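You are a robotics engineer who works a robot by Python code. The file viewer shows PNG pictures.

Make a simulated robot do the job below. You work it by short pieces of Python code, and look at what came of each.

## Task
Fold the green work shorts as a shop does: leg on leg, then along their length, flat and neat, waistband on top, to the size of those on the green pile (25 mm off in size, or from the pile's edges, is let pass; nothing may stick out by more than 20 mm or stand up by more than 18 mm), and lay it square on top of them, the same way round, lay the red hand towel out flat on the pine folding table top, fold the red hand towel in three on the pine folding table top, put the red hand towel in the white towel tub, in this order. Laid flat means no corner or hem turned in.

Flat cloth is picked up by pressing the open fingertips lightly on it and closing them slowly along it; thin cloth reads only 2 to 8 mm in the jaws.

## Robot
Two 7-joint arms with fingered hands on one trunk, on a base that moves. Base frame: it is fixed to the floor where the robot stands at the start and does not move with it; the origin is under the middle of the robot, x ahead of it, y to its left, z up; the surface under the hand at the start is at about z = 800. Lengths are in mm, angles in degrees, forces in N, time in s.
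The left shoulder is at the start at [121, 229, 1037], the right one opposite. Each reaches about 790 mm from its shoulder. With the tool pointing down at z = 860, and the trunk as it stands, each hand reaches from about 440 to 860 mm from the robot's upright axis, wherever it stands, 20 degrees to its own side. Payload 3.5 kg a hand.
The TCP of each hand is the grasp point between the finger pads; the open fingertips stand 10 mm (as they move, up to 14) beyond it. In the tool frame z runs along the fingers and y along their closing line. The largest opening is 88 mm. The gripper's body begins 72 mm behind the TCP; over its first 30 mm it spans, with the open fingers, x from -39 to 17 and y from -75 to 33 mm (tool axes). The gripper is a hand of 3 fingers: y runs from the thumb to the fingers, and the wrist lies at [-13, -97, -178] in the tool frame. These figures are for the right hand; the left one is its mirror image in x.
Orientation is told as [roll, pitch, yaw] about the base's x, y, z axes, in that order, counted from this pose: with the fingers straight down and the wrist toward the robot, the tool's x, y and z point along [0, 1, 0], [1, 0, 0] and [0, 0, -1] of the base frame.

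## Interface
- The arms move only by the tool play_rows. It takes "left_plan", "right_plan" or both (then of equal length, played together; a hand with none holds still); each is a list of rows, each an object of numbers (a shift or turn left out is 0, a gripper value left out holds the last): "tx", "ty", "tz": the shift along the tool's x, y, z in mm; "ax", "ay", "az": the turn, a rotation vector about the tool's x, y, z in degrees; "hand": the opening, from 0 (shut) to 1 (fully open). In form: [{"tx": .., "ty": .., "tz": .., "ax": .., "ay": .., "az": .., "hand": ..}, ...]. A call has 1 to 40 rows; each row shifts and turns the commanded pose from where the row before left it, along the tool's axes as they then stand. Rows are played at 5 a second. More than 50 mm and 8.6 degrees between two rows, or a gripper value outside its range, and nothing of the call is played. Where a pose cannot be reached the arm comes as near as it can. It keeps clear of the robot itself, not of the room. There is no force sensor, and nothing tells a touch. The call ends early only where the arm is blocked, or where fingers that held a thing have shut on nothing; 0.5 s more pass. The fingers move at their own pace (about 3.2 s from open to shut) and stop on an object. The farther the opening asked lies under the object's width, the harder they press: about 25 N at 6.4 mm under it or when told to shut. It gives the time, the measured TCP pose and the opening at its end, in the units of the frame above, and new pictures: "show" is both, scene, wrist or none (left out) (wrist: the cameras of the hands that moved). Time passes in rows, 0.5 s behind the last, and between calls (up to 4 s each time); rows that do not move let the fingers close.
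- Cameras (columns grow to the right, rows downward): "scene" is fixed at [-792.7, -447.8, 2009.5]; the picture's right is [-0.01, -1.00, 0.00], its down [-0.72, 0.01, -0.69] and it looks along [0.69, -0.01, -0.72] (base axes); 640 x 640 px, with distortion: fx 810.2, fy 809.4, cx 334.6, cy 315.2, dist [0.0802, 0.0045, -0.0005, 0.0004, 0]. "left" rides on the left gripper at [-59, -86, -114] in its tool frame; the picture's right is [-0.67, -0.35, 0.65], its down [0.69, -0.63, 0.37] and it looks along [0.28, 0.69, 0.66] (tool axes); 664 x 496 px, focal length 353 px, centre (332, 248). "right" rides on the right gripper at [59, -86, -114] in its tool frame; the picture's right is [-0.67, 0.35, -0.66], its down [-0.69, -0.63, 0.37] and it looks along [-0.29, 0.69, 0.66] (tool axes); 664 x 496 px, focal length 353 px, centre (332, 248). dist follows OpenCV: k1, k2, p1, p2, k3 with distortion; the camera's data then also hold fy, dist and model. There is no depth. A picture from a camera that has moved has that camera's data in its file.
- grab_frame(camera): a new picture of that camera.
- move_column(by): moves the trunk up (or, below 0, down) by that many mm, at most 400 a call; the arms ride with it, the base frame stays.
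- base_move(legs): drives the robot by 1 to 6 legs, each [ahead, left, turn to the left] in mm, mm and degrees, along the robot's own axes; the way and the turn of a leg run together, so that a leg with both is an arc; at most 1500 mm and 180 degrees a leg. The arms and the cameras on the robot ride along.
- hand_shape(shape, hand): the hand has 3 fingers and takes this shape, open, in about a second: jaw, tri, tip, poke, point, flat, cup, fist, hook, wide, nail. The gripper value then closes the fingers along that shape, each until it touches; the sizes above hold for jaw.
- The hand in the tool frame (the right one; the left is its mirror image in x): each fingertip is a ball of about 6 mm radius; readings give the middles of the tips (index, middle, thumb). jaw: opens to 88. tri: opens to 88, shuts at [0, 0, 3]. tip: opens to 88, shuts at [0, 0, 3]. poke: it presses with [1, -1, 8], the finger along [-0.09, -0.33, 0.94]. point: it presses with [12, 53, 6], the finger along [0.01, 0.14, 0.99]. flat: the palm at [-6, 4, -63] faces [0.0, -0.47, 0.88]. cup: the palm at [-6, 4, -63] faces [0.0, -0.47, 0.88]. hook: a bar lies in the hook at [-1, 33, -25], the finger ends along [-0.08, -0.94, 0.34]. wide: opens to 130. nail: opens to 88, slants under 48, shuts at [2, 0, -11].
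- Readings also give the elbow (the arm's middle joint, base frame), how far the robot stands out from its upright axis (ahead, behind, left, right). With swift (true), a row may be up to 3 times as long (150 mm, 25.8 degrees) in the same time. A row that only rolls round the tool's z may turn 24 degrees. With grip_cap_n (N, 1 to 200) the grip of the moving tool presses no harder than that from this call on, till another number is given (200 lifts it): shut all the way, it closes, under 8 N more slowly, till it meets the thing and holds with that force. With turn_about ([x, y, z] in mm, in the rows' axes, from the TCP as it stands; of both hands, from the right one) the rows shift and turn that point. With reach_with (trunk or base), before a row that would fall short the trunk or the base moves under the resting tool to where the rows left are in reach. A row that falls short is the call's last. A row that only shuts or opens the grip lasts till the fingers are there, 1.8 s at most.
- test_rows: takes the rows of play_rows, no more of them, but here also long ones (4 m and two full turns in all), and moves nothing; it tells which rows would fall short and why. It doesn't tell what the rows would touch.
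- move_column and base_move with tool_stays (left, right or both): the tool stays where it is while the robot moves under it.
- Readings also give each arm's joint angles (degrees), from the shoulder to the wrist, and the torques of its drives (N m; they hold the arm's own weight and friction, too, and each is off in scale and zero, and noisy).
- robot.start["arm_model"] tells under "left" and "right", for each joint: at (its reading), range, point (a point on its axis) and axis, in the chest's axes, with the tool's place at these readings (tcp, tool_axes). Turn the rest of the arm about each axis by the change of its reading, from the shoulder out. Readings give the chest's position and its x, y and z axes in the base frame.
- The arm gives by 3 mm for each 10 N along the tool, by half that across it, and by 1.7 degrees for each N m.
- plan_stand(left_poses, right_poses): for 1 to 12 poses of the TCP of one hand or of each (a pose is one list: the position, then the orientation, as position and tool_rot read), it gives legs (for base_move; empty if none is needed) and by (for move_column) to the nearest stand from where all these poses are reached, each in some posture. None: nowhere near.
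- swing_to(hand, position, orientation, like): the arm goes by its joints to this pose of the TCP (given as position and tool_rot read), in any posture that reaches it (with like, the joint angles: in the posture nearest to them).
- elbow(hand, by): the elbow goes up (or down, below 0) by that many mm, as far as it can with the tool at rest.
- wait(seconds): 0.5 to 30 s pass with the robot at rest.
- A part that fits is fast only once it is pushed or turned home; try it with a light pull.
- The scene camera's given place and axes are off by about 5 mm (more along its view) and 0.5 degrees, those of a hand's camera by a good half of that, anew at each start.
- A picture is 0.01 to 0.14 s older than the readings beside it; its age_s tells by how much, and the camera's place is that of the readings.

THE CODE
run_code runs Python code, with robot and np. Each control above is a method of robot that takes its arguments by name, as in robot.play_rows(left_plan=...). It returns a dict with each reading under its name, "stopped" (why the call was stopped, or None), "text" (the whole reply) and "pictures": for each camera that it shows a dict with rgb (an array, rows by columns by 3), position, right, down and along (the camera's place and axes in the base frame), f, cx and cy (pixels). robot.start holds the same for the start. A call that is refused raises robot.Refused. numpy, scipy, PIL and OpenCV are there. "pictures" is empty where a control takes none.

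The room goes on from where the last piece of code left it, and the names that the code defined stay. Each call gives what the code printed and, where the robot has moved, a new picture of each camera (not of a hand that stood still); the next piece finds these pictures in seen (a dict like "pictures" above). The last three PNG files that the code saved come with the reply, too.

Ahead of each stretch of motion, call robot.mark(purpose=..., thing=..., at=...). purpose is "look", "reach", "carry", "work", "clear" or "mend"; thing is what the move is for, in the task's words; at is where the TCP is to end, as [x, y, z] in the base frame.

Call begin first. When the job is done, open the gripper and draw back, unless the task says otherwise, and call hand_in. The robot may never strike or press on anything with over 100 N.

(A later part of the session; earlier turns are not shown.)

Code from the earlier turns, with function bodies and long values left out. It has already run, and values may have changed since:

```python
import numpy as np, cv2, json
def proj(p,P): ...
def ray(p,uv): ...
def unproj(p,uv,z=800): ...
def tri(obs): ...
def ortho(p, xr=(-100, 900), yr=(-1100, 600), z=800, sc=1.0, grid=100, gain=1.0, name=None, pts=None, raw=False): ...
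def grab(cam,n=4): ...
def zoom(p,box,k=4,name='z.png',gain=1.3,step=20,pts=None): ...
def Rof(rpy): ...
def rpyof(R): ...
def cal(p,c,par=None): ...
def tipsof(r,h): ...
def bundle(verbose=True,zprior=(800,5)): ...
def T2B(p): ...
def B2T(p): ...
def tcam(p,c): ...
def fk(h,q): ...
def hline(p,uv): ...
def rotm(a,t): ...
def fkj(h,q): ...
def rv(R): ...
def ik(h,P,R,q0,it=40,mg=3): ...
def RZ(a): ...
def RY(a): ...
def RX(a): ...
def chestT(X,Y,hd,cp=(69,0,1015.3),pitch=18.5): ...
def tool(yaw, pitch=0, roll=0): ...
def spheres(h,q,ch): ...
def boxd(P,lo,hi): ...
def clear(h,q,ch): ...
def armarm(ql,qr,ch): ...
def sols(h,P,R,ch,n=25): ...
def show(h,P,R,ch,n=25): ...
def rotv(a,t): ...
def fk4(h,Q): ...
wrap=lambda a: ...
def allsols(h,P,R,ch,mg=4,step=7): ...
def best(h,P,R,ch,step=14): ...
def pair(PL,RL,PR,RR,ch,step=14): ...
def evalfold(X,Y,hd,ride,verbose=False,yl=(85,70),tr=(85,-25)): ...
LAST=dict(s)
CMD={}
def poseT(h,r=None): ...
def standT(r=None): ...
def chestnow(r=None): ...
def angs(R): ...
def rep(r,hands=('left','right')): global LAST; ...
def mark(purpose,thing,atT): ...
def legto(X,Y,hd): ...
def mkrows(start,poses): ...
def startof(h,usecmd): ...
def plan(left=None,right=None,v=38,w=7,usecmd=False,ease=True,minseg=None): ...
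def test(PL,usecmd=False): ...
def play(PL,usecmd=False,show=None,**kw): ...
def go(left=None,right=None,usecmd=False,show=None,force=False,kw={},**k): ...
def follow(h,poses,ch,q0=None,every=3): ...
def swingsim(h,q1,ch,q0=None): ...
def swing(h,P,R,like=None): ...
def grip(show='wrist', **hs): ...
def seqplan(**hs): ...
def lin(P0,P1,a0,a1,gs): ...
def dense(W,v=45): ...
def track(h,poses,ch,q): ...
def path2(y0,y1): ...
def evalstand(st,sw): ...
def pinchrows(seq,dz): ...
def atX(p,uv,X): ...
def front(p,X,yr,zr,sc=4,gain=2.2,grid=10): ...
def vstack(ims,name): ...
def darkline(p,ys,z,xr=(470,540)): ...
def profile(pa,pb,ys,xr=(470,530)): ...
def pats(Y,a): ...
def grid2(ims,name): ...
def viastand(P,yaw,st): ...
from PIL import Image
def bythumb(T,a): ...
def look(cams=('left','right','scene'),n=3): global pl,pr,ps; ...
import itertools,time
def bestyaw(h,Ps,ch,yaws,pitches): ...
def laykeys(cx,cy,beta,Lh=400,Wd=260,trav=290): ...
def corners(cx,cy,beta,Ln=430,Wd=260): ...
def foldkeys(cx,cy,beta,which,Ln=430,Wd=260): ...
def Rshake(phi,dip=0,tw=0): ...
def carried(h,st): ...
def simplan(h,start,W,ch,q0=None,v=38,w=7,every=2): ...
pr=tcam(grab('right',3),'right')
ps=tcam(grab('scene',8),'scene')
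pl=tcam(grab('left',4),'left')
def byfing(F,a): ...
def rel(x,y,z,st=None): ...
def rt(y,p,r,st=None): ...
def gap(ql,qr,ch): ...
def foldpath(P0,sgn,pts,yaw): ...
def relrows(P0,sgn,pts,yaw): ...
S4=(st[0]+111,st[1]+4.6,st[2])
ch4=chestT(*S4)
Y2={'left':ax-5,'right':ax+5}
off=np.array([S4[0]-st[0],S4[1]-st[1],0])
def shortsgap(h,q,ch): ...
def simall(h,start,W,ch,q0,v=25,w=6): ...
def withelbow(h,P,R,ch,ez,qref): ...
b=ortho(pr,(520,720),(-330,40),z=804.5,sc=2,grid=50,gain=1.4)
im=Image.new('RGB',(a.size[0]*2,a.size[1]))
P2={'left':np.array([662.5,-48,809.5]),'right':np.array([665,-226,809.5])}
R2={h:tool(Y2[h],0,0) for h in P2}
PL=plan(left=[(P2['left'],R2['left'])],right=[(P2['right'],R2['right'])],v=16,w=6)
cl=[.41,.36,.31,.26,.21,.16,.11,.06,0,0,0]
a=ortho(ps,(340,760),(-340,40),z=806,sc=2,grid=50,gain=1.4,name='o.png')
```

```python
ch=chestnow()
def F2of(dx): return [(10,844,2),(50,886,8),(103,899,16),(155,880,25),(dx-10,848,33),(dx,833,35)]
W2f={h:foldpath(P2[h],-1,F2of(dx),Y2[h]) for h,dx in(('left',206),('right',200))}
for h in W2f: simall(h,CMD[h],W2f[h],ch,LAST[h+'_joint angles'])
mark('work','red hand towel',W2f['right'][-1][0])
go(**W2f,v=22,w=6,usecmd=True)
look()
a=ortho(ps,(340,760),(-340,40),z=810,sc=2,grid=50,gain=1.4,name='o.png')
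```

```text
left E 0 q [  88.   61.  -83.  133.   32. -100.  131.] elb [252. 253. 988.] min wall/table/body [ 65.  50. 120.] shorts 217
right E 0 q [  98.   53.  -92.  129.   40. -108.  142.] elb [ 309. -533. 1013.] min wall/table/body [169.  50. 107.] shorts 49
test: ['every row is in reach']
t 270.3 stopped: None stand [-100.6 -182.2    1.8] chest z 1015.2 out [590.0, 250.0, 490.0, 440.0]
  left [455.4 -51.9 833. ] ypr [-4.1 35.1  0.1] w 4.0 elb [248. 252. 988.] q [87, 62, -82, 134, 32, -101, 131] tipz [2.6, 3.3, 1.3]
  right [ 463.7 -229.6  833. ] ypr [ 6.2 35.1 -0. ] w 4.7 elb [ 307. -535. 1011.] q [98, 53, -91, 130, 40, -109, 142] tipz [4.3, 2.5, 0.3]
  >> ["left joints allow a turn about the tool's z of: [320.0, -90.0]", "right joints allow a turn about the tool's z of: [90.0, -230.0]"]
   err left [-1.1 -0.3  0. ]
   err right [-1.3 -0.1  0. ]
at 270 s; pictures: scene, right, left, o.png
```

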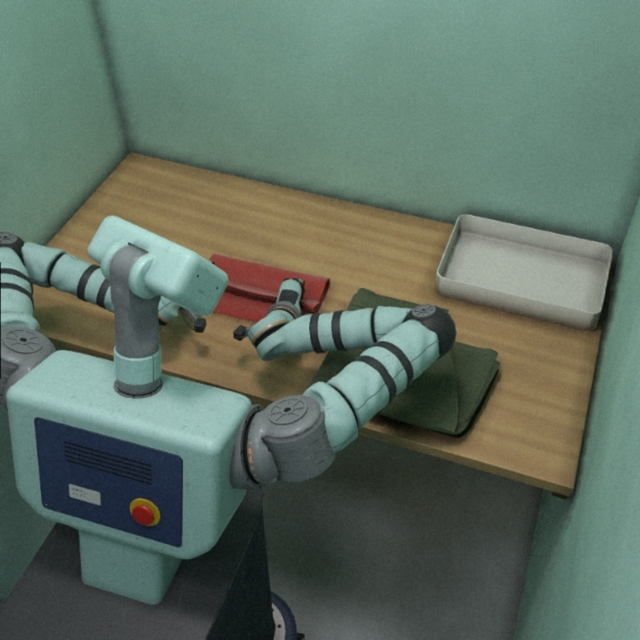

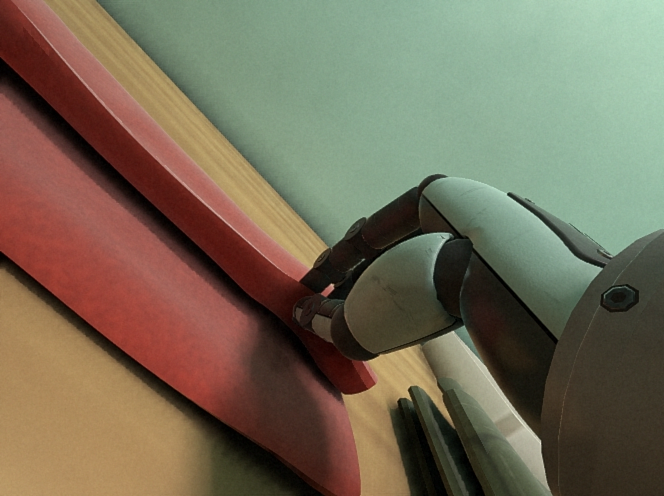

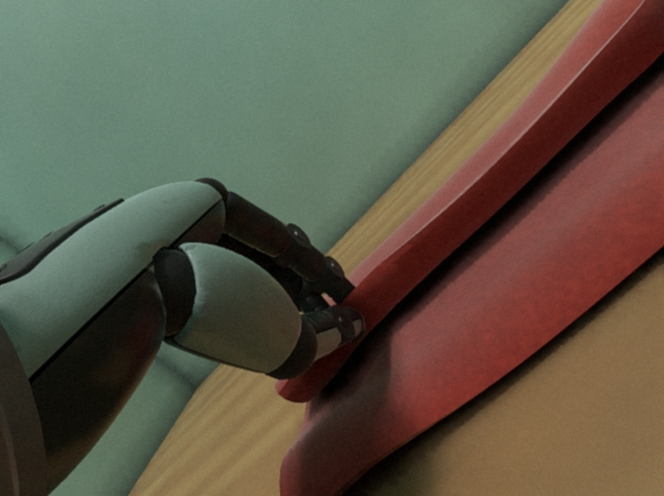

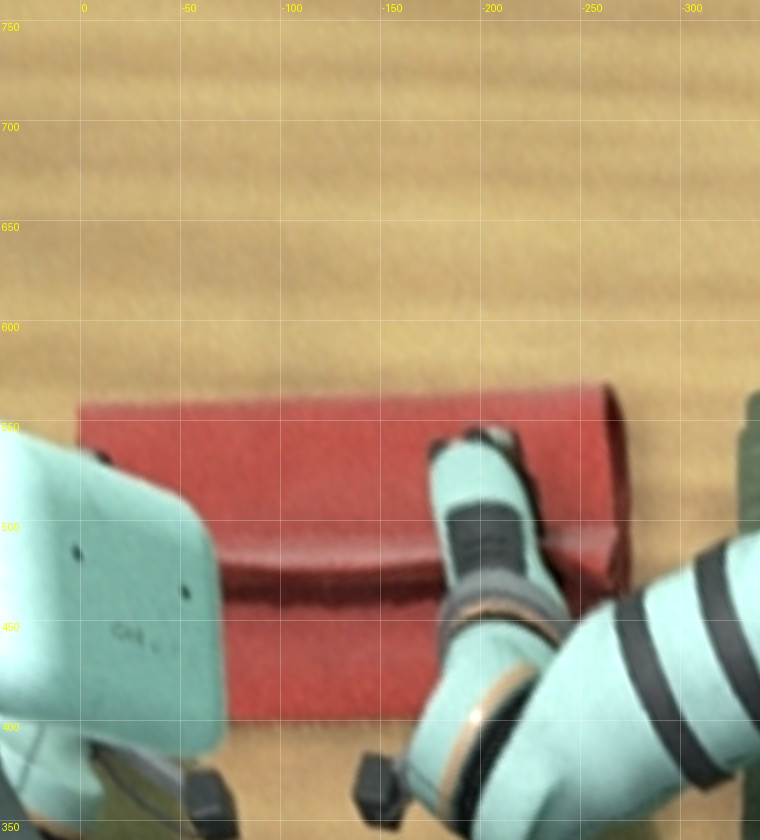

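```python
REL2=[(0,833,32,.2),(0,833,28,.42),(0,833,24,.42),(1,834,20,.42),(3,835,16,.42),(9,836,12,.42),(20,838,8,.42),(33,840,5,.42),(46,841,2,.42),(57,843,0,.42),(60,856,0,.6),(50,872,0,.7),(36,880,0,.7)]
PL=seqplan(**{h:relrows(CMD[h][0],-1,REL2,Y2[h]) for h in('left','right')})
for h in PL:
    Q,E=track(h,PL[h],ch,np.array(LAST[h+'_joint angles']));print(h,round(E),Q[-1].round(),np.round(np.min([clear(h,q,ch) for q in Q],0)),round(min(shortsgap(h,q,ch) for q in Q)))
mark('clear','red hand towel',PL['right'][-1][0])
if test(PL,True): play(PL,True)
look()
a=ortho(ps,(340,760),(-340,40),z=810,sc=2,grid=50,gain=1.4,name='o.png')
```

```text
left 0 [107.  66. -76. 125.  91. -94. 111.] [ 65.  53. 144.] 217
right 0 [114.  59. -83. 122.  92. -93. 117.] [243.  53. 146.] 57
test: ['every row is in reach']
t 273.4 stopped: None stand [-100.6 -182.2    1.8] chest z 1015.7 out [590.0, 250.0, 480.0, 430.0]
  left [419.4 -52.9 880.6] ypr [-4.1 -0.   0.1] w 60.8 elb [ 249.  244. 1081.] q [107, 66, -76, 126, 91, -94, 111] tipz [3.9, 2.7, 1.8]
  right [ 427.5 -230.6  880.3] ypr [ 6.  -0.1 -0.2] w 61.6 elb [ 294. -536. 1103.] q [115, 58, -83, 122, 92, -94, 118] tipz [2.8, 3.5, 3.1]
  >> ["left joints allow a turn about the tool's z of: [130.0, -90.0]", "right joints allow a turn about the tool's z of: [90.0, -140.0]"]
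   err left [-1.2 -0.7  0.6]
   err right [-1.6 -0.5  0.3]
at 273 s; pictures: scene, right, left, o.png
```

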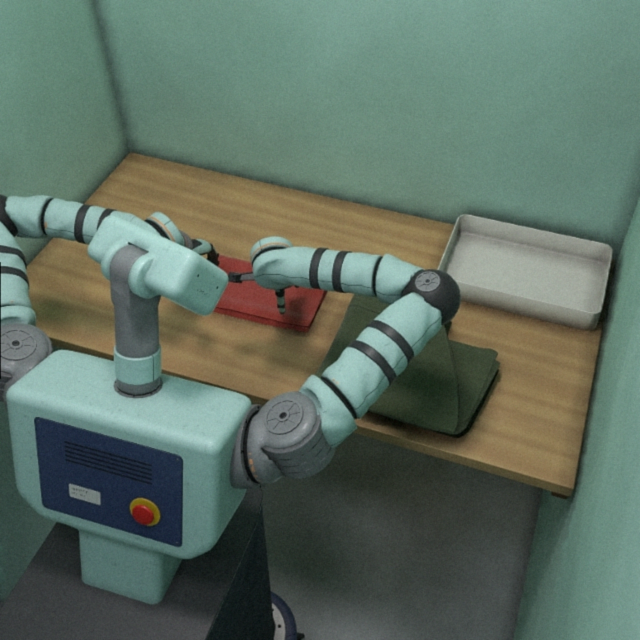

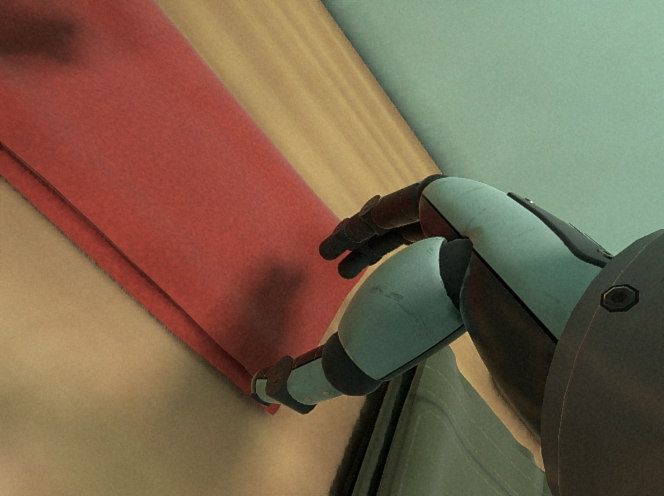

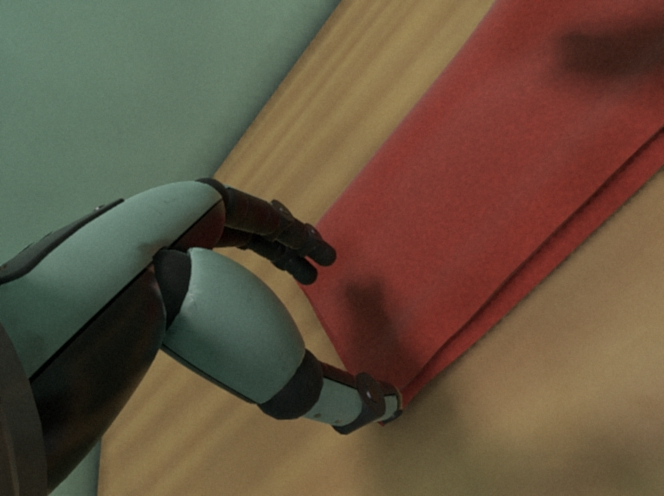

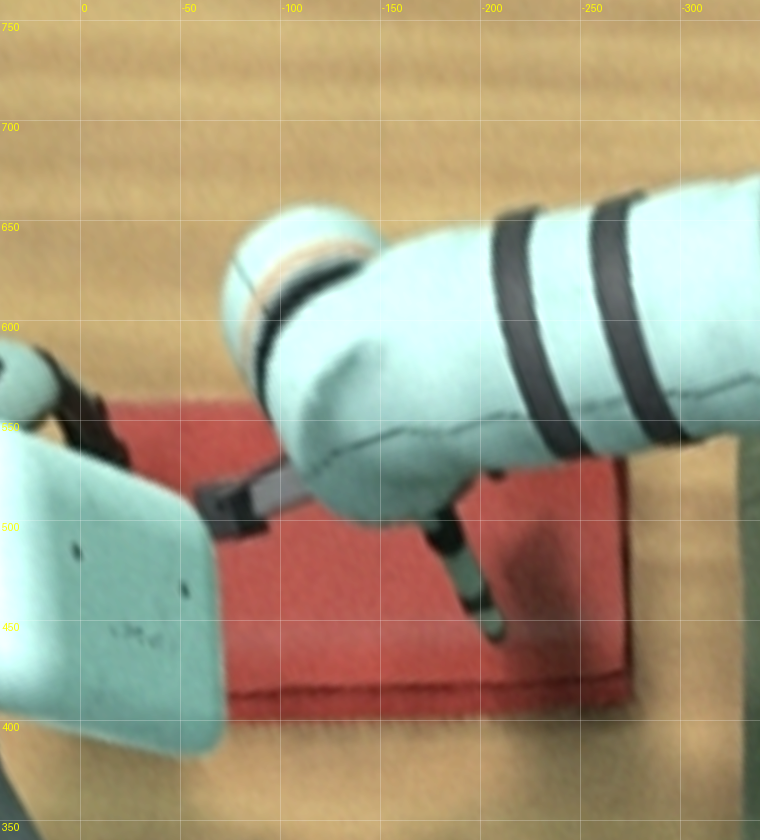

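```python
rep(robot.wait(seconds=1.5))
look(n=5)
a=ortho(pl,(370,600),(-310,30),z=815,sc=2.6,grid=20,gain=1.7);b=ortho(pr,(370,600),(-310,30),z=815,sc=2.6,grid=20,gain=1.7)
im=Image.new('RGB',(a.size[0]*2,a.size[1]));im.paste(a,(0,0));im.paste(b,(a.size[0],0));im.save('o.png')
zoom(ps,(425,200,625,340),k=6,name='z1.png',gain=1.2,step=10)
```

```text
t 274.9 stopped: None stand [-100.6 -182.2    1.8] chest z 1015.7 out [590.0, 250.0, 480.0, 430.0]
  left [419.5 -52.7 880.5] ypr [-4.1  0.1  0.1] w 60.8 elb [ 248.  244. 1081.] q [107, 66, -76, 126, 91, -94, 111] tipz [3.9, 2.7, 1.8]
  right [ 428.3 -230.5  879.9] ypr [ 5.9 -0.  -0.2] w 61.6 elb [ 295. -535. 1103.] q [115, 58, -83, 122, 92, -94, 118] tipz [2.8, 3.5, 3.1]
at 275 s; pictures: scene, o.png, z1.png
```

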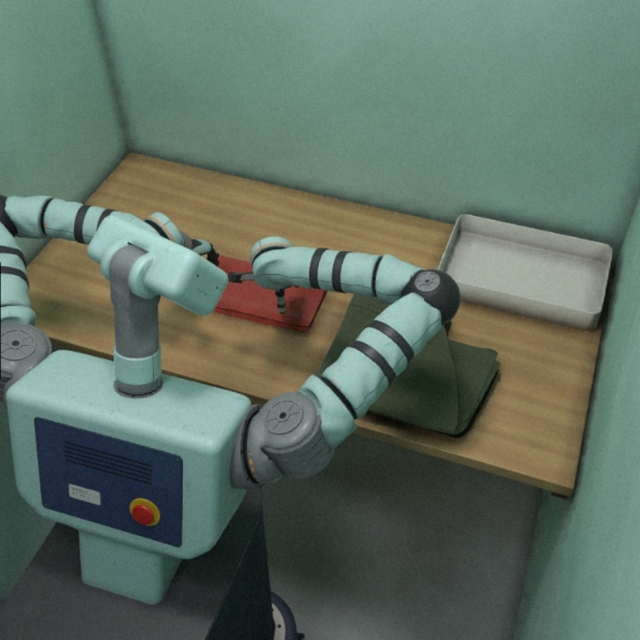

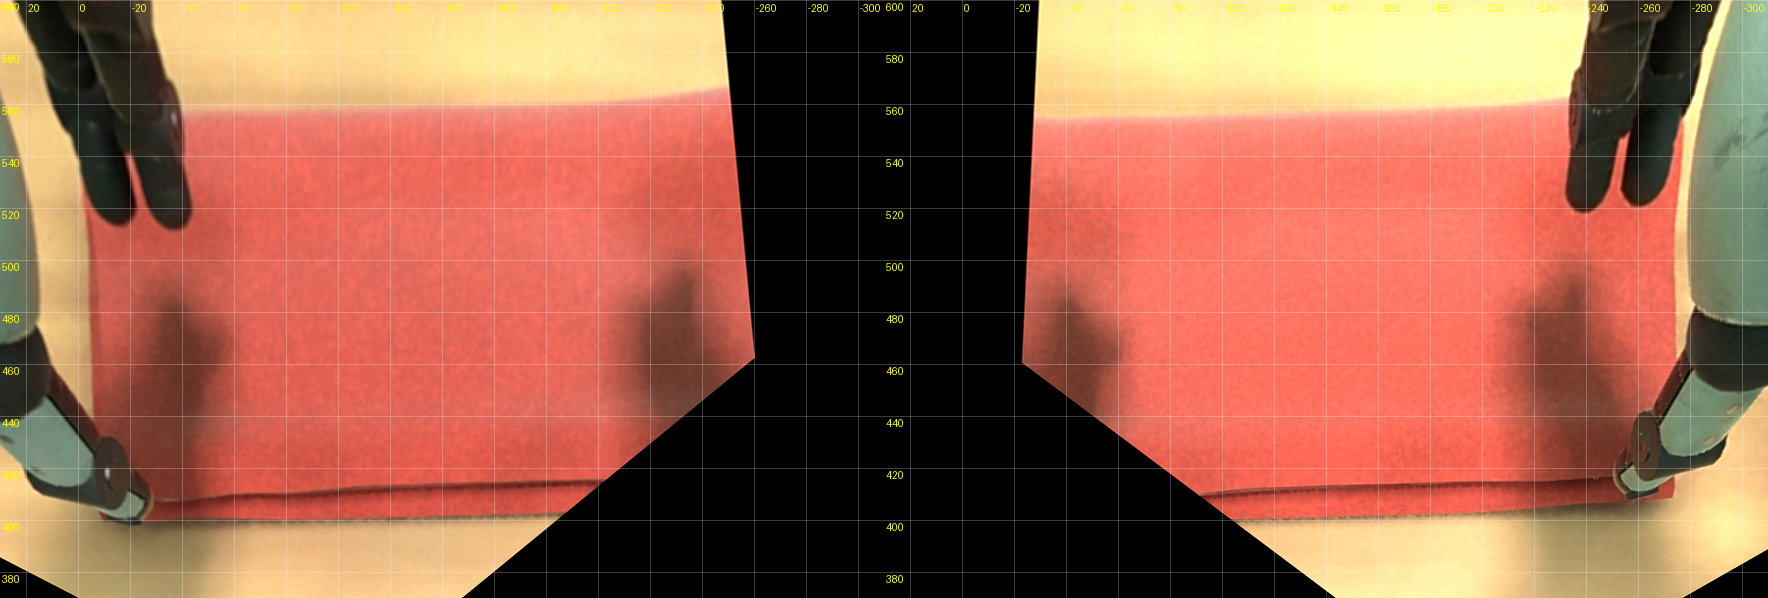

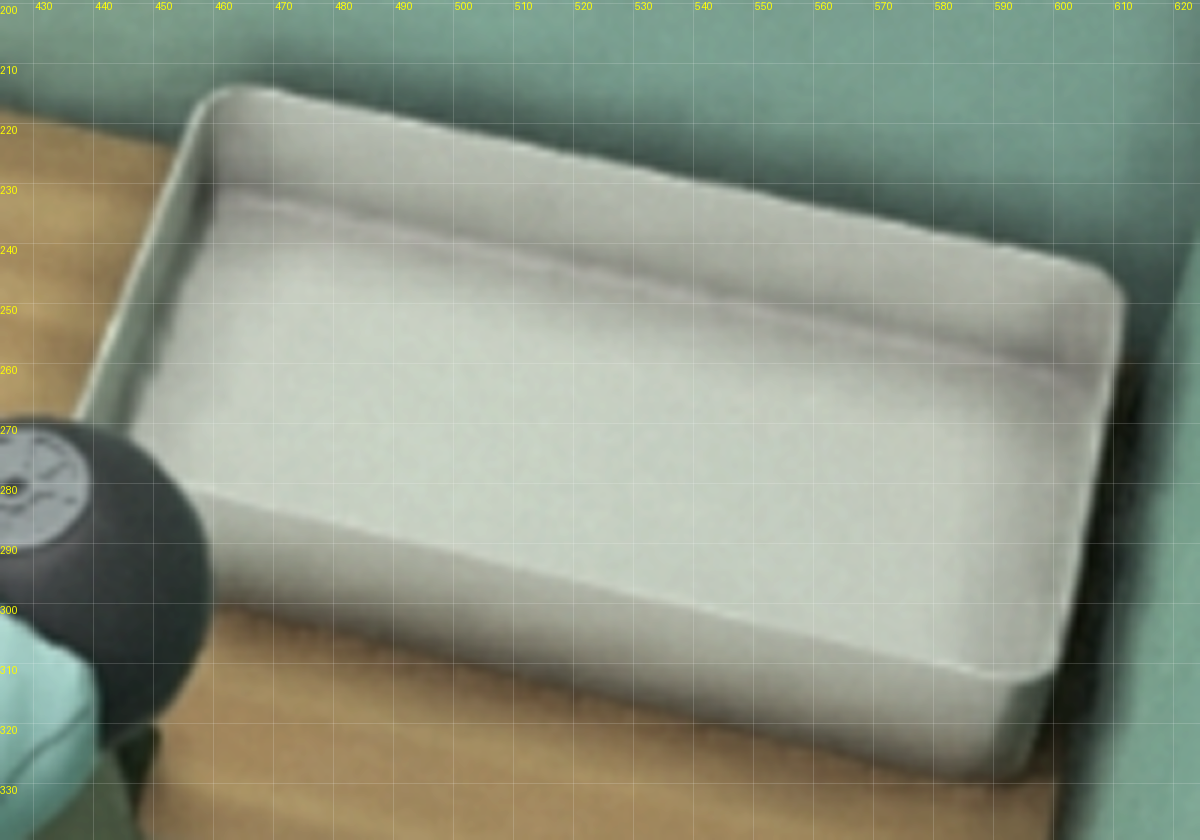

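```python
for nm,uvs in dict(left=[(457,218),(437,268)],back=[(470,214.5),(605,244)],right=[(612,250),(601.5,306)],front=[(458,281.5),(588,312)]).items():
    print(nm,[unproj(ps,uv,857).round().tolist() for uv in uvs])
print('floor back',[unproj(ps,uv,804).round().tolist() for uv in[(465,233),(600,262)]],'front foot',[unproj(ps,uv,801).round().tolist() for uv in[(462,301),(585,329)]])
def tubgap(h,q,ch):
    C,r=spheres(h,q,ch);C=C[:11];r=r[:11]
    return min((boxd(C,np.array(a),np.array(b))-r).min() for a,b in[((603,-818,800),(612,-475,858)),((603,-482,800),(830,-475,858)),((603,-818,800),(830,-811,858))])
KEY=[(783,925,35),(725,880,18),(672,828,0)]
t0=time.time()
for st in itertools.product((0,40),(-230,-280,-330),(-20,-30,-40)):
    ch=chestT(*st)
    out=[]
    for h,yy,yaws in(('left',-560,(0,-15,-30)),('right',-732,(0,-10,-20))):
        row=[]
        for y in yaws:
            sc_=[]
            for x,z,p in KEY:
                Sx=[q for q in allsols(h,(x,yy,z),tool(y,p,0),ch,step=14) if q[5]<0]
                sc_.append(max([min(clear(h,q,ch)[0],clear(h,q,ch)[2],shortsgap(h,q,ch),tubgap(h,q,ch)+20) for q in Sx],default=-999))
            row.append(round(min(sc_)))
        out.append(row)
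    print(st,out)
print(time.time()-t0)
```

```text
left [[792.0, -482.0, 857.0], [624.0, -481.0, 857.0]]
back [[813.0, -506.0, 857.0], [810.0, -793.0, 857.0]]
right [[795.0, -809.0, 857.0], [624.0, -809.0, 857.0]]
front [[600.0, -531.0, 857.0], [599.0, -787.0, 857.0]]
floor back [[811.0, -501.0, 804.0], [812.0, -795.0, 804.0]] front foot [[604.0, -545.0, 801.0], [608.0, -793.0, 801.0]]
(0, -230, -20) [[-999, -999, -999], [-999, -999, -999]]
(0, -230, -30) [[52, 54, 57], [-999, -999, -999]]
(0, -230, -40) [[52, 54, 57], [-999, -999, -999]]
(0, -280, -20) [[-999, 54, 57], [-999, 51, 50]]
(0, -280, -30) [[52, 54, 57], [-999, -999, -999]]
(0, -280, -40) [[52, 54, 57], [-999, -999, -999]]
(0, -330, -20) [[52, 54, 57], [44, 51, 50]]
(0, -330, -30) [[52, 54, 57], [-999, -999, -999]]
(0, -330, -40) [[52, 54, 57], [-999, -999, -999]]
(40, -230, -20) [[-999, 54, 57], [44, 51, 50]]
(40, -230, -30) [[52, 54, 57], [-999, -999, -999]]
(40, -230, -40) [[52, 54, 57], [-999, -999, -999]]
(40, -280, -20) [[52, 54, 57], [44, 51, 50]]
(40, -280, -30) [[52, 54, 57], [-999, -999, 50]]
(40, -280, -40) [[52, 54, 57], [-999, -999, -999]]
(40, -330, -20) [[52, 54, 57], [44, 51, 50]]
(40, -330, -30) [[52, 54, 57], [44, 51, 50]]
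(40, -330, -40) [[52, 54, 57], [-999, -999, -999]]
3.016533136367798
at 275 s; pictures: none, as the robot has not moved
```

```python
ch=chestnow();st=standT()
def rep2(h,Q,ch): print('    tub',round(min(tubgap(h,q,ch) for q in Q)))
for S5 in [(0,-325,-20),(10,-300,-20),(10,-300,-16)]:
  print('=====',S5);ch5=chestT(*S5)
  PP={'left':np.array([429,-55,814.7]),'right':np.array([434,-226,814.7])}
  YT={'left':-559,'right':-730};YW={'left':-12,'right':-10}
  for h in('left','right'):
    Pc,yc=viastand((745,YT[h],1005),YW[h],S5)
    W=[(PP[h],tool(-7,9,0)),(PP[h]+[25,0,60],tool(-5,14,0)),(PP[h]+[110,-10,150],tool(0,24,0)),(Pc,tool(yc,33,0))]
    print(h,Pc.round(),round(yc))
    Q=simall(h,poseT(h),W,ch,LAST[h+'_joint angles'])
    W=[((778,YT[h],935),tool(YW[h],35,0)),((725,YT[h],880),tool(YW[h],18,0)),((670,YT[h],828),tool(YW[h],2,0)),((665,YT[h],940),tool(YW[h],0,0))]
    Q=simall(h,(np.array([745,YT[h],1005.]),tool(YW[h],33,0)),W,ch5,Q[-1]);rep2(h,Q,ch5)
```

```text
===== (0, -325, -20)
left [ 678. -124. 1005.] 10
left E 0 q [115.  32. -75.  65.  55. -82. 100.] elb [ 317.   79. 1075.] min wall/table/body [ 68.  56. 100.] shorts 223
left E 0 q [ 114.   29.  -69.   60.   91. -100.   95.] elb [ 481. -259. 1069.] min wall/table/body [75. 72. 93.] shorts 73
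    tub 30
right [ 741. -282. 1005.] 12
right E 0 q [113.  46. -80.  56.  66. -39.  59.] elb [ 323. -477. 1079.] min wall/table/body [111.  56. 126.] shorts 77
right E 0 q [114.  46. -80.  53. 106. -72.  46.] elb [ 284. -759. 1086.] min wall/table/body [  7.  72. 111.] shorts 84
    tub 27
===== (10, -300, -20)
left [ 678. -150. 1005.] 10
left E 0 q [116.  27. -76.  60.  56. -82. 100.] elb [ 318.   52. 1075.] min wall/table/body [68. 57. 90.] shorts 209
left E 0 q [ 115.   23.  -67.   55.   90. -100.   95.] elb [ 479. -260. 1067.] min wall/table/body [75. 72. 83.] shorts 73
    tub 30
right [ 741. -309. 1005.] 12
right E 0 q [112.  49. -80.  58.  68. -37.  56.] elb [ 318. -495. 1079.] min wall/table/body [111.  56. 133.] shorts 77
right E 0 q [114.  50. -82.  55. 108. -71.  43.] elb [ 282. -748. 1088.] min wall/table/body [ 18.  72. 119.] shorts 84
    tub 27
===== (10, -300, -16)
left [ 678. -205. 1005.] 6
left E 0 q [118.  19. -76.  50.  55. -76.  96.] elb [ 314.    7. 1074.] min wall/table/body [68. 56. 73.] shorts 192
left E 0 q [117.  14. -65.  44.  87. -97.  88.] elb [ 453. -271. 1065.] min wall/table/body [75. 72. 65.] shorts 73
    tub 30
right [ 730. -368. 1005.] 8
right E 0 q [111.  58. -81.  65.  65. -39.  60.] elb [ 301. -536. 1083.] min wall/table/body [122.  56. 134.] shorts 77
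right E 0 q [114.  58. -84.  62. 108. -70.  46.] elb [ 283. -761. 1096.] min wall/table/body [  7.  72. 139.] shorts 84
    tub 27
at 275 s; pictures: none, as the robot has not moved
```

```python
def quiet(h,start,W,ch,q0):
    old=CMD.get(h);CMD[h]=start
    PL=plan(**{h:W},v=35,w=8,usecmd=True)
    if old is None: CMD.pop(h)
    else: CMD[h]=old
    Q,E=track(h,PL[h],ch,np.array(q0,float));return Q,E
t0=time.time()
for S5 in itertools.product((0,20),(-260,-280,-300),(-18,-22)):
  ch5=chestT(*S5);o=[]
  for h,yw in(('left',-15),('right',-17)):
    Pc,yc=viastand((745,YT[h],1005),yw,S5)
    Q,E1=quiet(h,poseT(h),[(PP[h],tool(-9,9,0)),(PP[h]+[110,-10,150],tool(0,24,0)),(Pc,tool(yc,33,0))],ch,LAST[h+'_joint angles'])
    W=[((775,YT[h],932),tool(yw,35,0)),((725,YT[h],880),tool(yw,18,0)),((670,YT[h],828),tool(yw,2,0)),((672,YT[h],930),tool(yw,0,0))]
    Q,E=quiet(h,(np.array([745,YT[h],1005.]),tool(yw,33,0)),W,ch5,Q[-1])
    o.append((round(max(E,E1)),np.round(np.min([clear(h,q,ch5) for q in Q],0)).tolist(),round(Q[:,3].min())))
  print(S5,o)
print(time.time()-t0)
```

```text
(0, -260, -18) [(3, [78.0, 71.0, 41.0], 11), (0, [59.0, 71.0, 122.0], 39)]
(0, -260, -22) [(0, [78.0, 71.0, 68.0], 36), (0, [61.0, 71.0, 93.0], 19)]
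(0, -280, -18) [(0, [78.0, 71.0, 60.0], 33), (0, [41.0, 71.0, 122.0], 44)]
(0, -280, -22) [(0, [78.0, 71.0, 80.0], 47), (0, [58.0, 71.0, 98.0], 28)]
(0, -300, -18) [(0, [78.0, 71.0, 73.0], 45), (0, [24.0, 71.0, 121.0], 47)]
(0, -300, -22) [(0, [78.0, 71.0, 91.0], 55), (0, [40.0, 71.0, 99.0], 34)]
(20, -260, -18) [(0, [78.0, 71.0, 54.0], 31), (0, [42.0, 71.0, 135.0], 52)]
(20, -260, -22) [(0, [78.0, 71.0, 74.0], 46), (0, [55.0, 71.0, 115.0], 41)]
(20, -280, -18) [(0, [78.0, 71.0, 67.0], 44), (0, [25.0, 71.0, 134.0], 55)]
(20, -280, -22) [(0, [78.0, 71.0, 85.0], 55), (0, [37.0, 71.0, 115.0], 45)]
(20, -300, -18) [(0, [78.0, 71.0, 78.0], 53), (0, [8.0, 71.0, 132.0], 58)]
(20, -300, -22) [(0, [78.0, 71.0, 94.0], 62), (0, [20.0, 71.0, 114.0], 48)]
0.3867959976196289
at 275 s; pictures: none, as the robot has not moved
```

```python
S5=(0,-280,-20.5)
PP={'left':np.array([427.5,-47.5,814.7]),'right':np.array([433.5,-232.5,814.7])};YP={'left':-12,'right':-9}
RP={h:tool(YP[h],9,0) for h in PP}
PL=plan(**{h:[(PP[h]+[-2,0,26],RP[h],.65),(PP[h],RP[h])] for h in PP},v=22,w=6,usecmd=True,minseg=[1,2.2])
cl=[.65,.59,.53,.47,.41,.35,.29,.23,.17,.11,.05,0,0,0]
for h in PL: PL[h]+=[(PP[h]+[0,0,min(3,i*0.35)],RP[h],g) for i,g in enumerate(cl)]
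Ql,_=track('left',PL['left'],ch,np.array(LAST['left_joint angles']));Qr,_=track('right',PL['right'],ch,np.array(LAST['right_joint angles']))
print([round(gap(a,b,ch)) for a,b in zip(Ql,Qr)][:8],np.round(clear('left',Ql[-1],ch)),np.round(clear('right',Qr[-1],ch)),shortsgap('right',Qr[-1],ch))
mark('reach','red hand towel',PP['right'])
if test(PL,True): play(PL,True)
look()
zoom(pl,(220,100,664,440),k=2.5,name='z2.png',gain=1.7)
zoom(pr,(0,100,464,440),k=2.5,name='z3.png',gain=1.7)
zoom(ps,(190,230,350,350),k=6,name='z1.png',gain=1.5,step=10)
```

```text
[32, 33, 34, 35, 35, 35, 35, 35] [ 52.  57. 163.] [283.  57. 134.] 73.8325043779777
test: ['every row is in reach']
t 280.9 stopped: None stand [-100.6 -182.2    1.8] chest z 1015.8 out [580.0, 250.0, 500.0, 400.0]
  left [427.1 -47.5 818.1] ypr [-11.9   8.9   0.1] w 9.4 elb [ 238.  266. 1025.] q [92, 67, -76, 130, 64, -83, 106] tipz [1.3, 3.0, 1.3]
  right [ 432.8 -232.2  817.4] ypr [-8.8  9.  -0.1] w 10.1 elb [ 316. -497. 1077.] q [113, 49, -94, 123, 82, -107, 150] tipz [3.6, 3.6, 1.6]
  >> ["left joints allow a turn about the tool's z of: [310.0, -40.0]", "right joints allow a turn about the tool's z of: [20.0, -80.0]"]
   err left [-0.4  0.   0.4]
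   err right [-0.7  0.3 -0.3]
at 282 s; pictures: scene, right, left, z2.png, z3.png, z1.png
```

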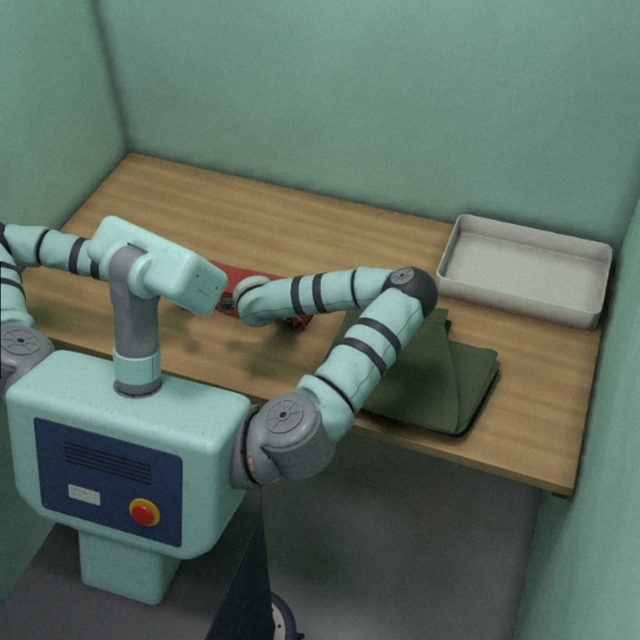

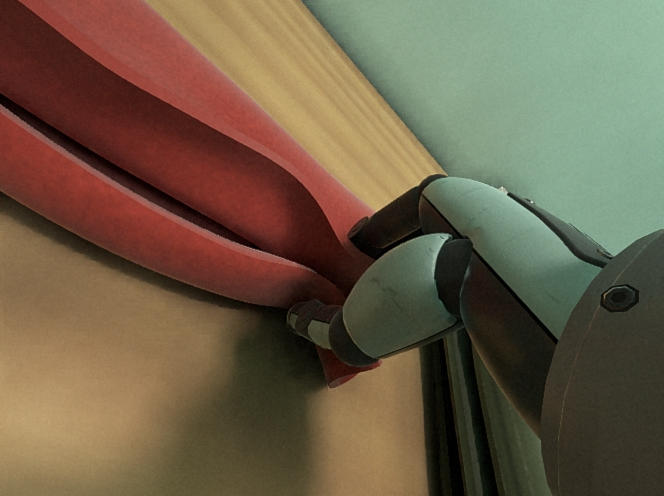

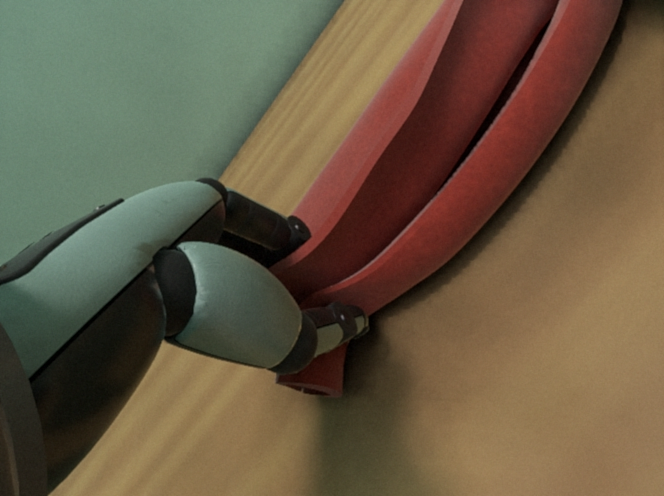

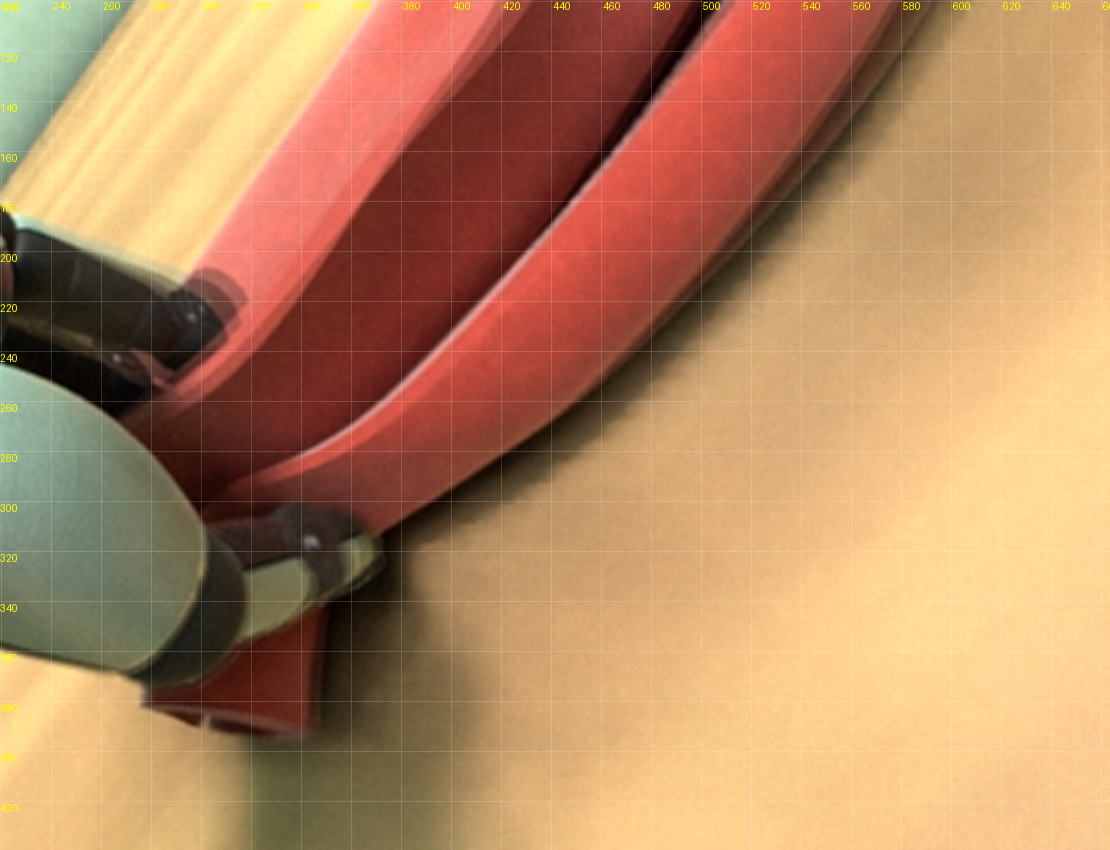

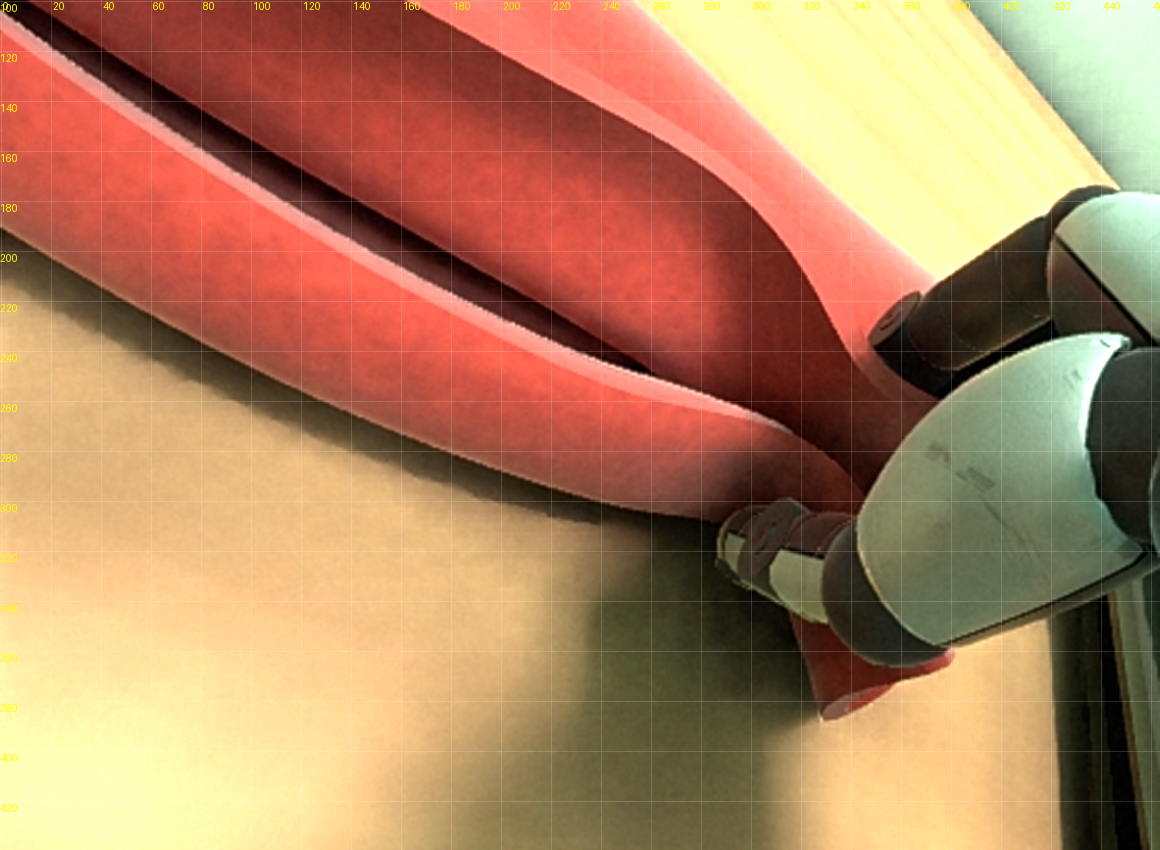

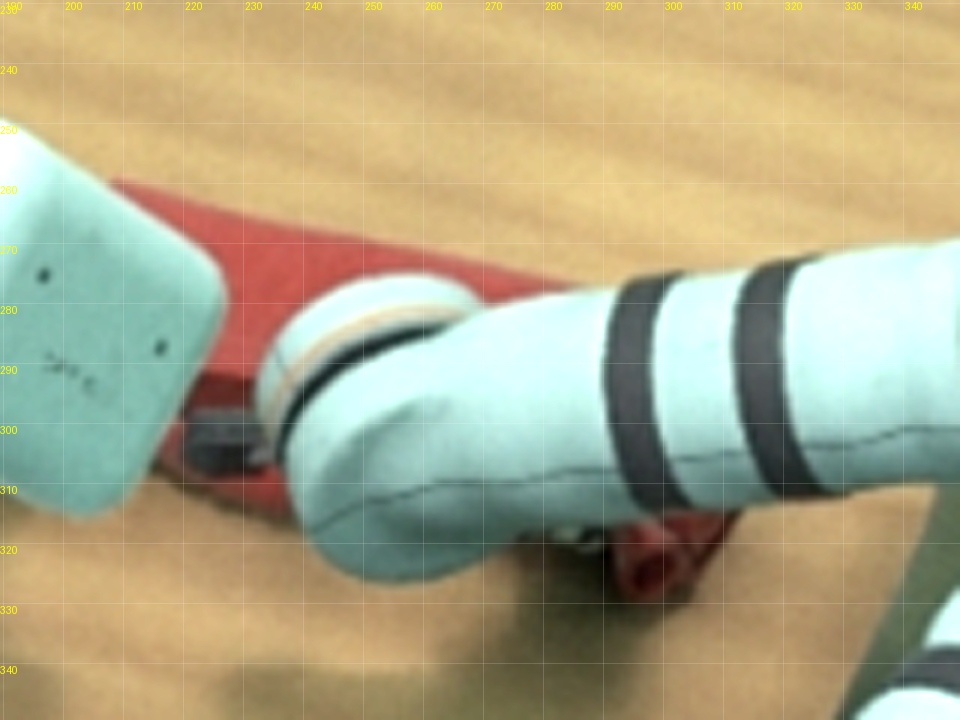

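```python
YT={'left':-552.5,'right':-737.5};YW={'left':-19,'right':-16}
ch=chestnow();ch5=chestT(*S5);WW={}
for h in('left','right'):
    Pc,yc=viastand((740,YT[h],1000),YW[h],S5);P0=CMD[h][0]
    WW[h]=[(P0+[18,0,50],tool(YP[h],13,0)),(P0*.62+Pc*.38+[0,0,62],tool(YP[h]*.62+yc*.38,22,0)),(Pc,tool(yc,33,0))]
    print(h,Pc.round(),yc)
    Q=simall(h,CMD[h],WW[h],ch,LAST[h+'_joint angles'])
    W=[((775,YT[h],932),tool(YW[h],35,0)),((725,YT[h],880),tool(YW[h],18,0)),((670,YT[h],828),tool(YW[h],2,0)),((672,YT[h],930),tool(YW[h],0,0))]
    Q=simall(h,(np.array([740,YT[h],1000.]),tool(YW[h],33,0)),W,ch5,Q[-1]);rep2(h,Q,ch5)
PL=plan(**WW,v=28,w=6,usecmd=True,minseg=[3,1,1])
print(np.round([np.linalg.norm(a[0]-b[0]) for a,b in zip(PL['left'],PL['right'])]))
mark('carry','red hand towel',(672,-737,828))
if test(PL,True): play(PL,True)
look()
zoom(ps,(200,100,420,320),k=5,name='z1.png',gain=1.5,step=10)
```

```text
left [ 687. -154. 1000.] 3.25
left E 0 q [114.  29. -73.  60.  52. -73.  92.] elb [ 319.   62. 1066.] min wall/table/body [50. 70. 93.] shorts 210
left E 0 q [114.  21. -66.  48.  87. -92.  80.] elb [ 467. -252. 1059.] min wall/table/body [78. 71. 80.] shorts 73
    tub 31
right [ 758. -325. 1000.] 6.25
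right E 0 q [112.  46. -81.  51.  65. -39.  59.] elb [ 323. -480. 1076.] min wall/table/body [ 95.  70. 128.] shorts 80
right E 0 q [112.  43. -77.  41. 104. -72.  41.] elb [ 291. -705. 1072.] min wall/table/body [ 47.  71. 108.] shorts 90
    tub 27
[185. 185. 185. 185. 185. 184. 183. 183. 182. 182. 182. 182. 183. 183.
 183. 184. 185. 185.]
test: ['every row is in reach']
t 287.1 stopped: None stand [-100.6 -182.2    1.8] chest z 1015.4 out [880.0, 250.0, 310.0, 390.0]
  left [ 686.5 -154.8 1000.6] ypr [ 3.2 33.2 -0.2] w 6.5 elb [ 316.   66. 1070.] q [114, 30, -73, 62, 53, -74, 94] tipz [3.6, 3.3, 1.7]
  right [ 756.  -324.9 1000.5] ypr [ 6.4 33.2  0. ] w 8.3 elb [ 319. -488. 1077.] q [112, 48, -80, 54, 64, -41, 61] tipz [3.6, 3.5, 0.2]
  >> ["left joints allow a turn about the tool's z of: [80.0, -40.0]", "right joints allow a turn about the tool's z of: [50.0, -10.0]"]
   err left [-1.  -0.6  0.6]
   err right [-1.5  0.6  0.5]
at 287 s; pictures: scene, right, left, z1.png
```

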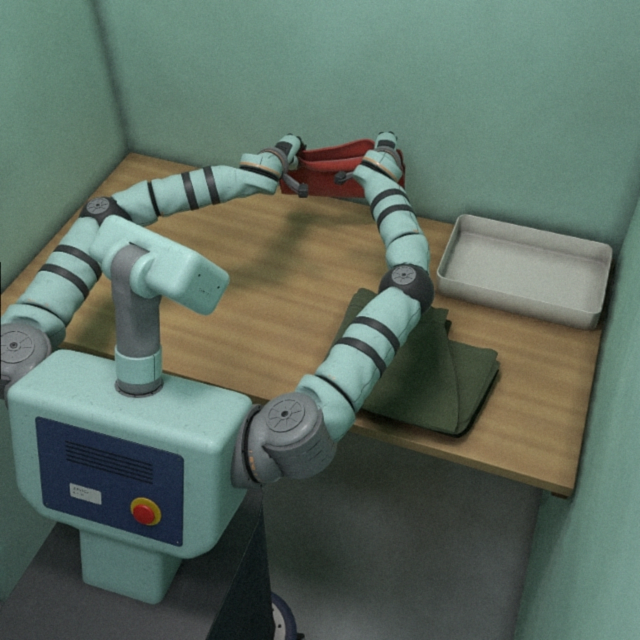

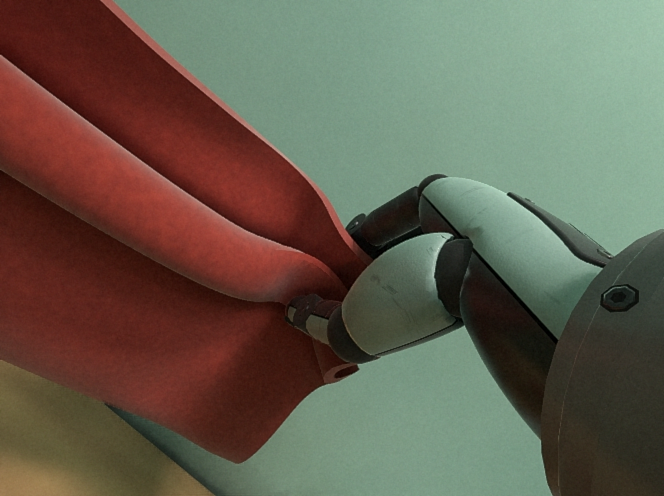

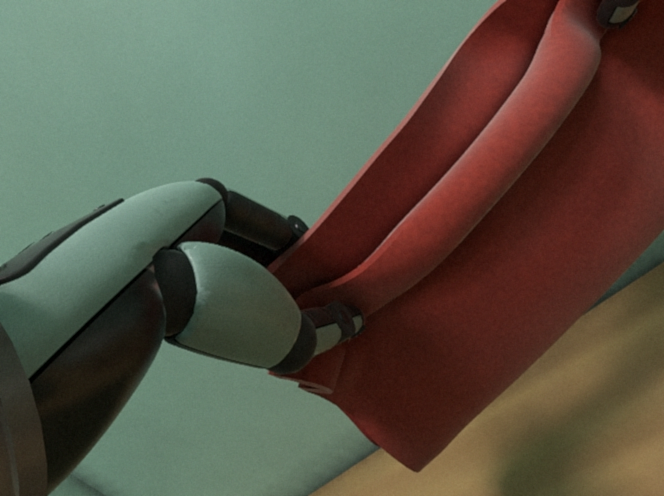

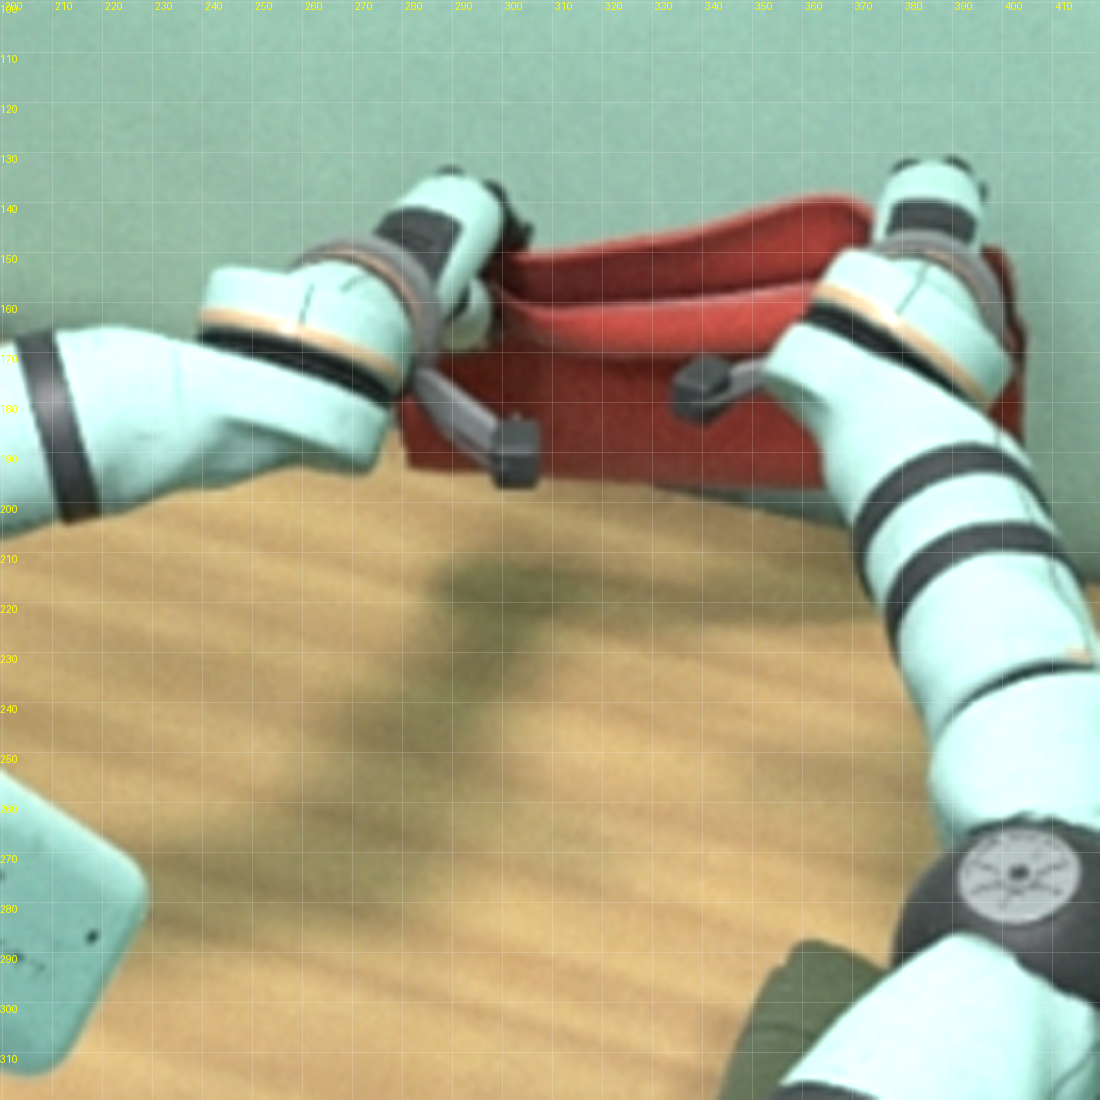

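```python
Pb,e=tri([(ps,(281,193)),(pl,(418,471))]);print(Pb,e,poseT('left')[0])
print(unproj(pr,(240,463),Pb[2]),poseT('right')[0])
assert Pb[2]>875
# path of the right end during the drive
lg=legto(*S5);print(lg)
x0,y0,a0=standT();relp=RZ(-a0)@(np.array([775,-375,0.])-[x0,y0,0])
for t in np.linspace(0,1,6):
    th_=lg[2]*t;d=RZ(a0+th_/2)@np.array([lg[0]*t,lg[1]*t,0])*np.sinc(np.radians(th_)/2/np.pi)
    print((RZ(a0+th_)@relp+d+[x0,y0,0]).round())
```

```text
[ 694.56691078 -108.86065229  902.27765685] [array([-0. , -0.1]), array([0.3, 0.2])] [ 686.48673822 -154.82841551 1000.6       ]
[ 770.40015239 -369.98946503  902.27765685] [ 756.00792787 -324.90123577 1000.5       ]
[115.92621087430892, -80.56823258217133, -22.25]
[ 775. -375.    0.]
[ 780. -459.    0.]
[ 779. -542.    0.]
[ 772. -626.    0.]
[ 758. -709.    0.]
[ 737. -790.    0.]
at 287 s; pictures: none, as the robot has not moved
```

```python
rep(robot.base_move(legs=[legto(*S5)]));CMD.clear()
look()
zoom(ps,(420,140,640,350),k=5,name='z1.png',gain=1.2,step=10)
```

```text
t 289.4 stopped: None stand [  -3.5 -276.8  -20.4] chest z 1015.4 out [880.0, 250.0, 310.0, 390.0]
  left [ 737.4 -551.9 1000.9] ypr [-19.   33.2  -0.2] w 6.5 elb [ 479. -207. 1070.] q [114, 30, -73, 63, 53, -74, 94] tipz [4.3, 4.1, 1.1]
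  right [ 737.1 -736.3 1000.8] ypr [-16.   33.1  -0. ] w 8.3 elb [ 271. -723. 1078.] q [112, 48, -80, 54, 63, -41, 62] tipz [3.6, 4.1, 1.4]
at 290 s; pictures: scene, right, left, z1.png
```

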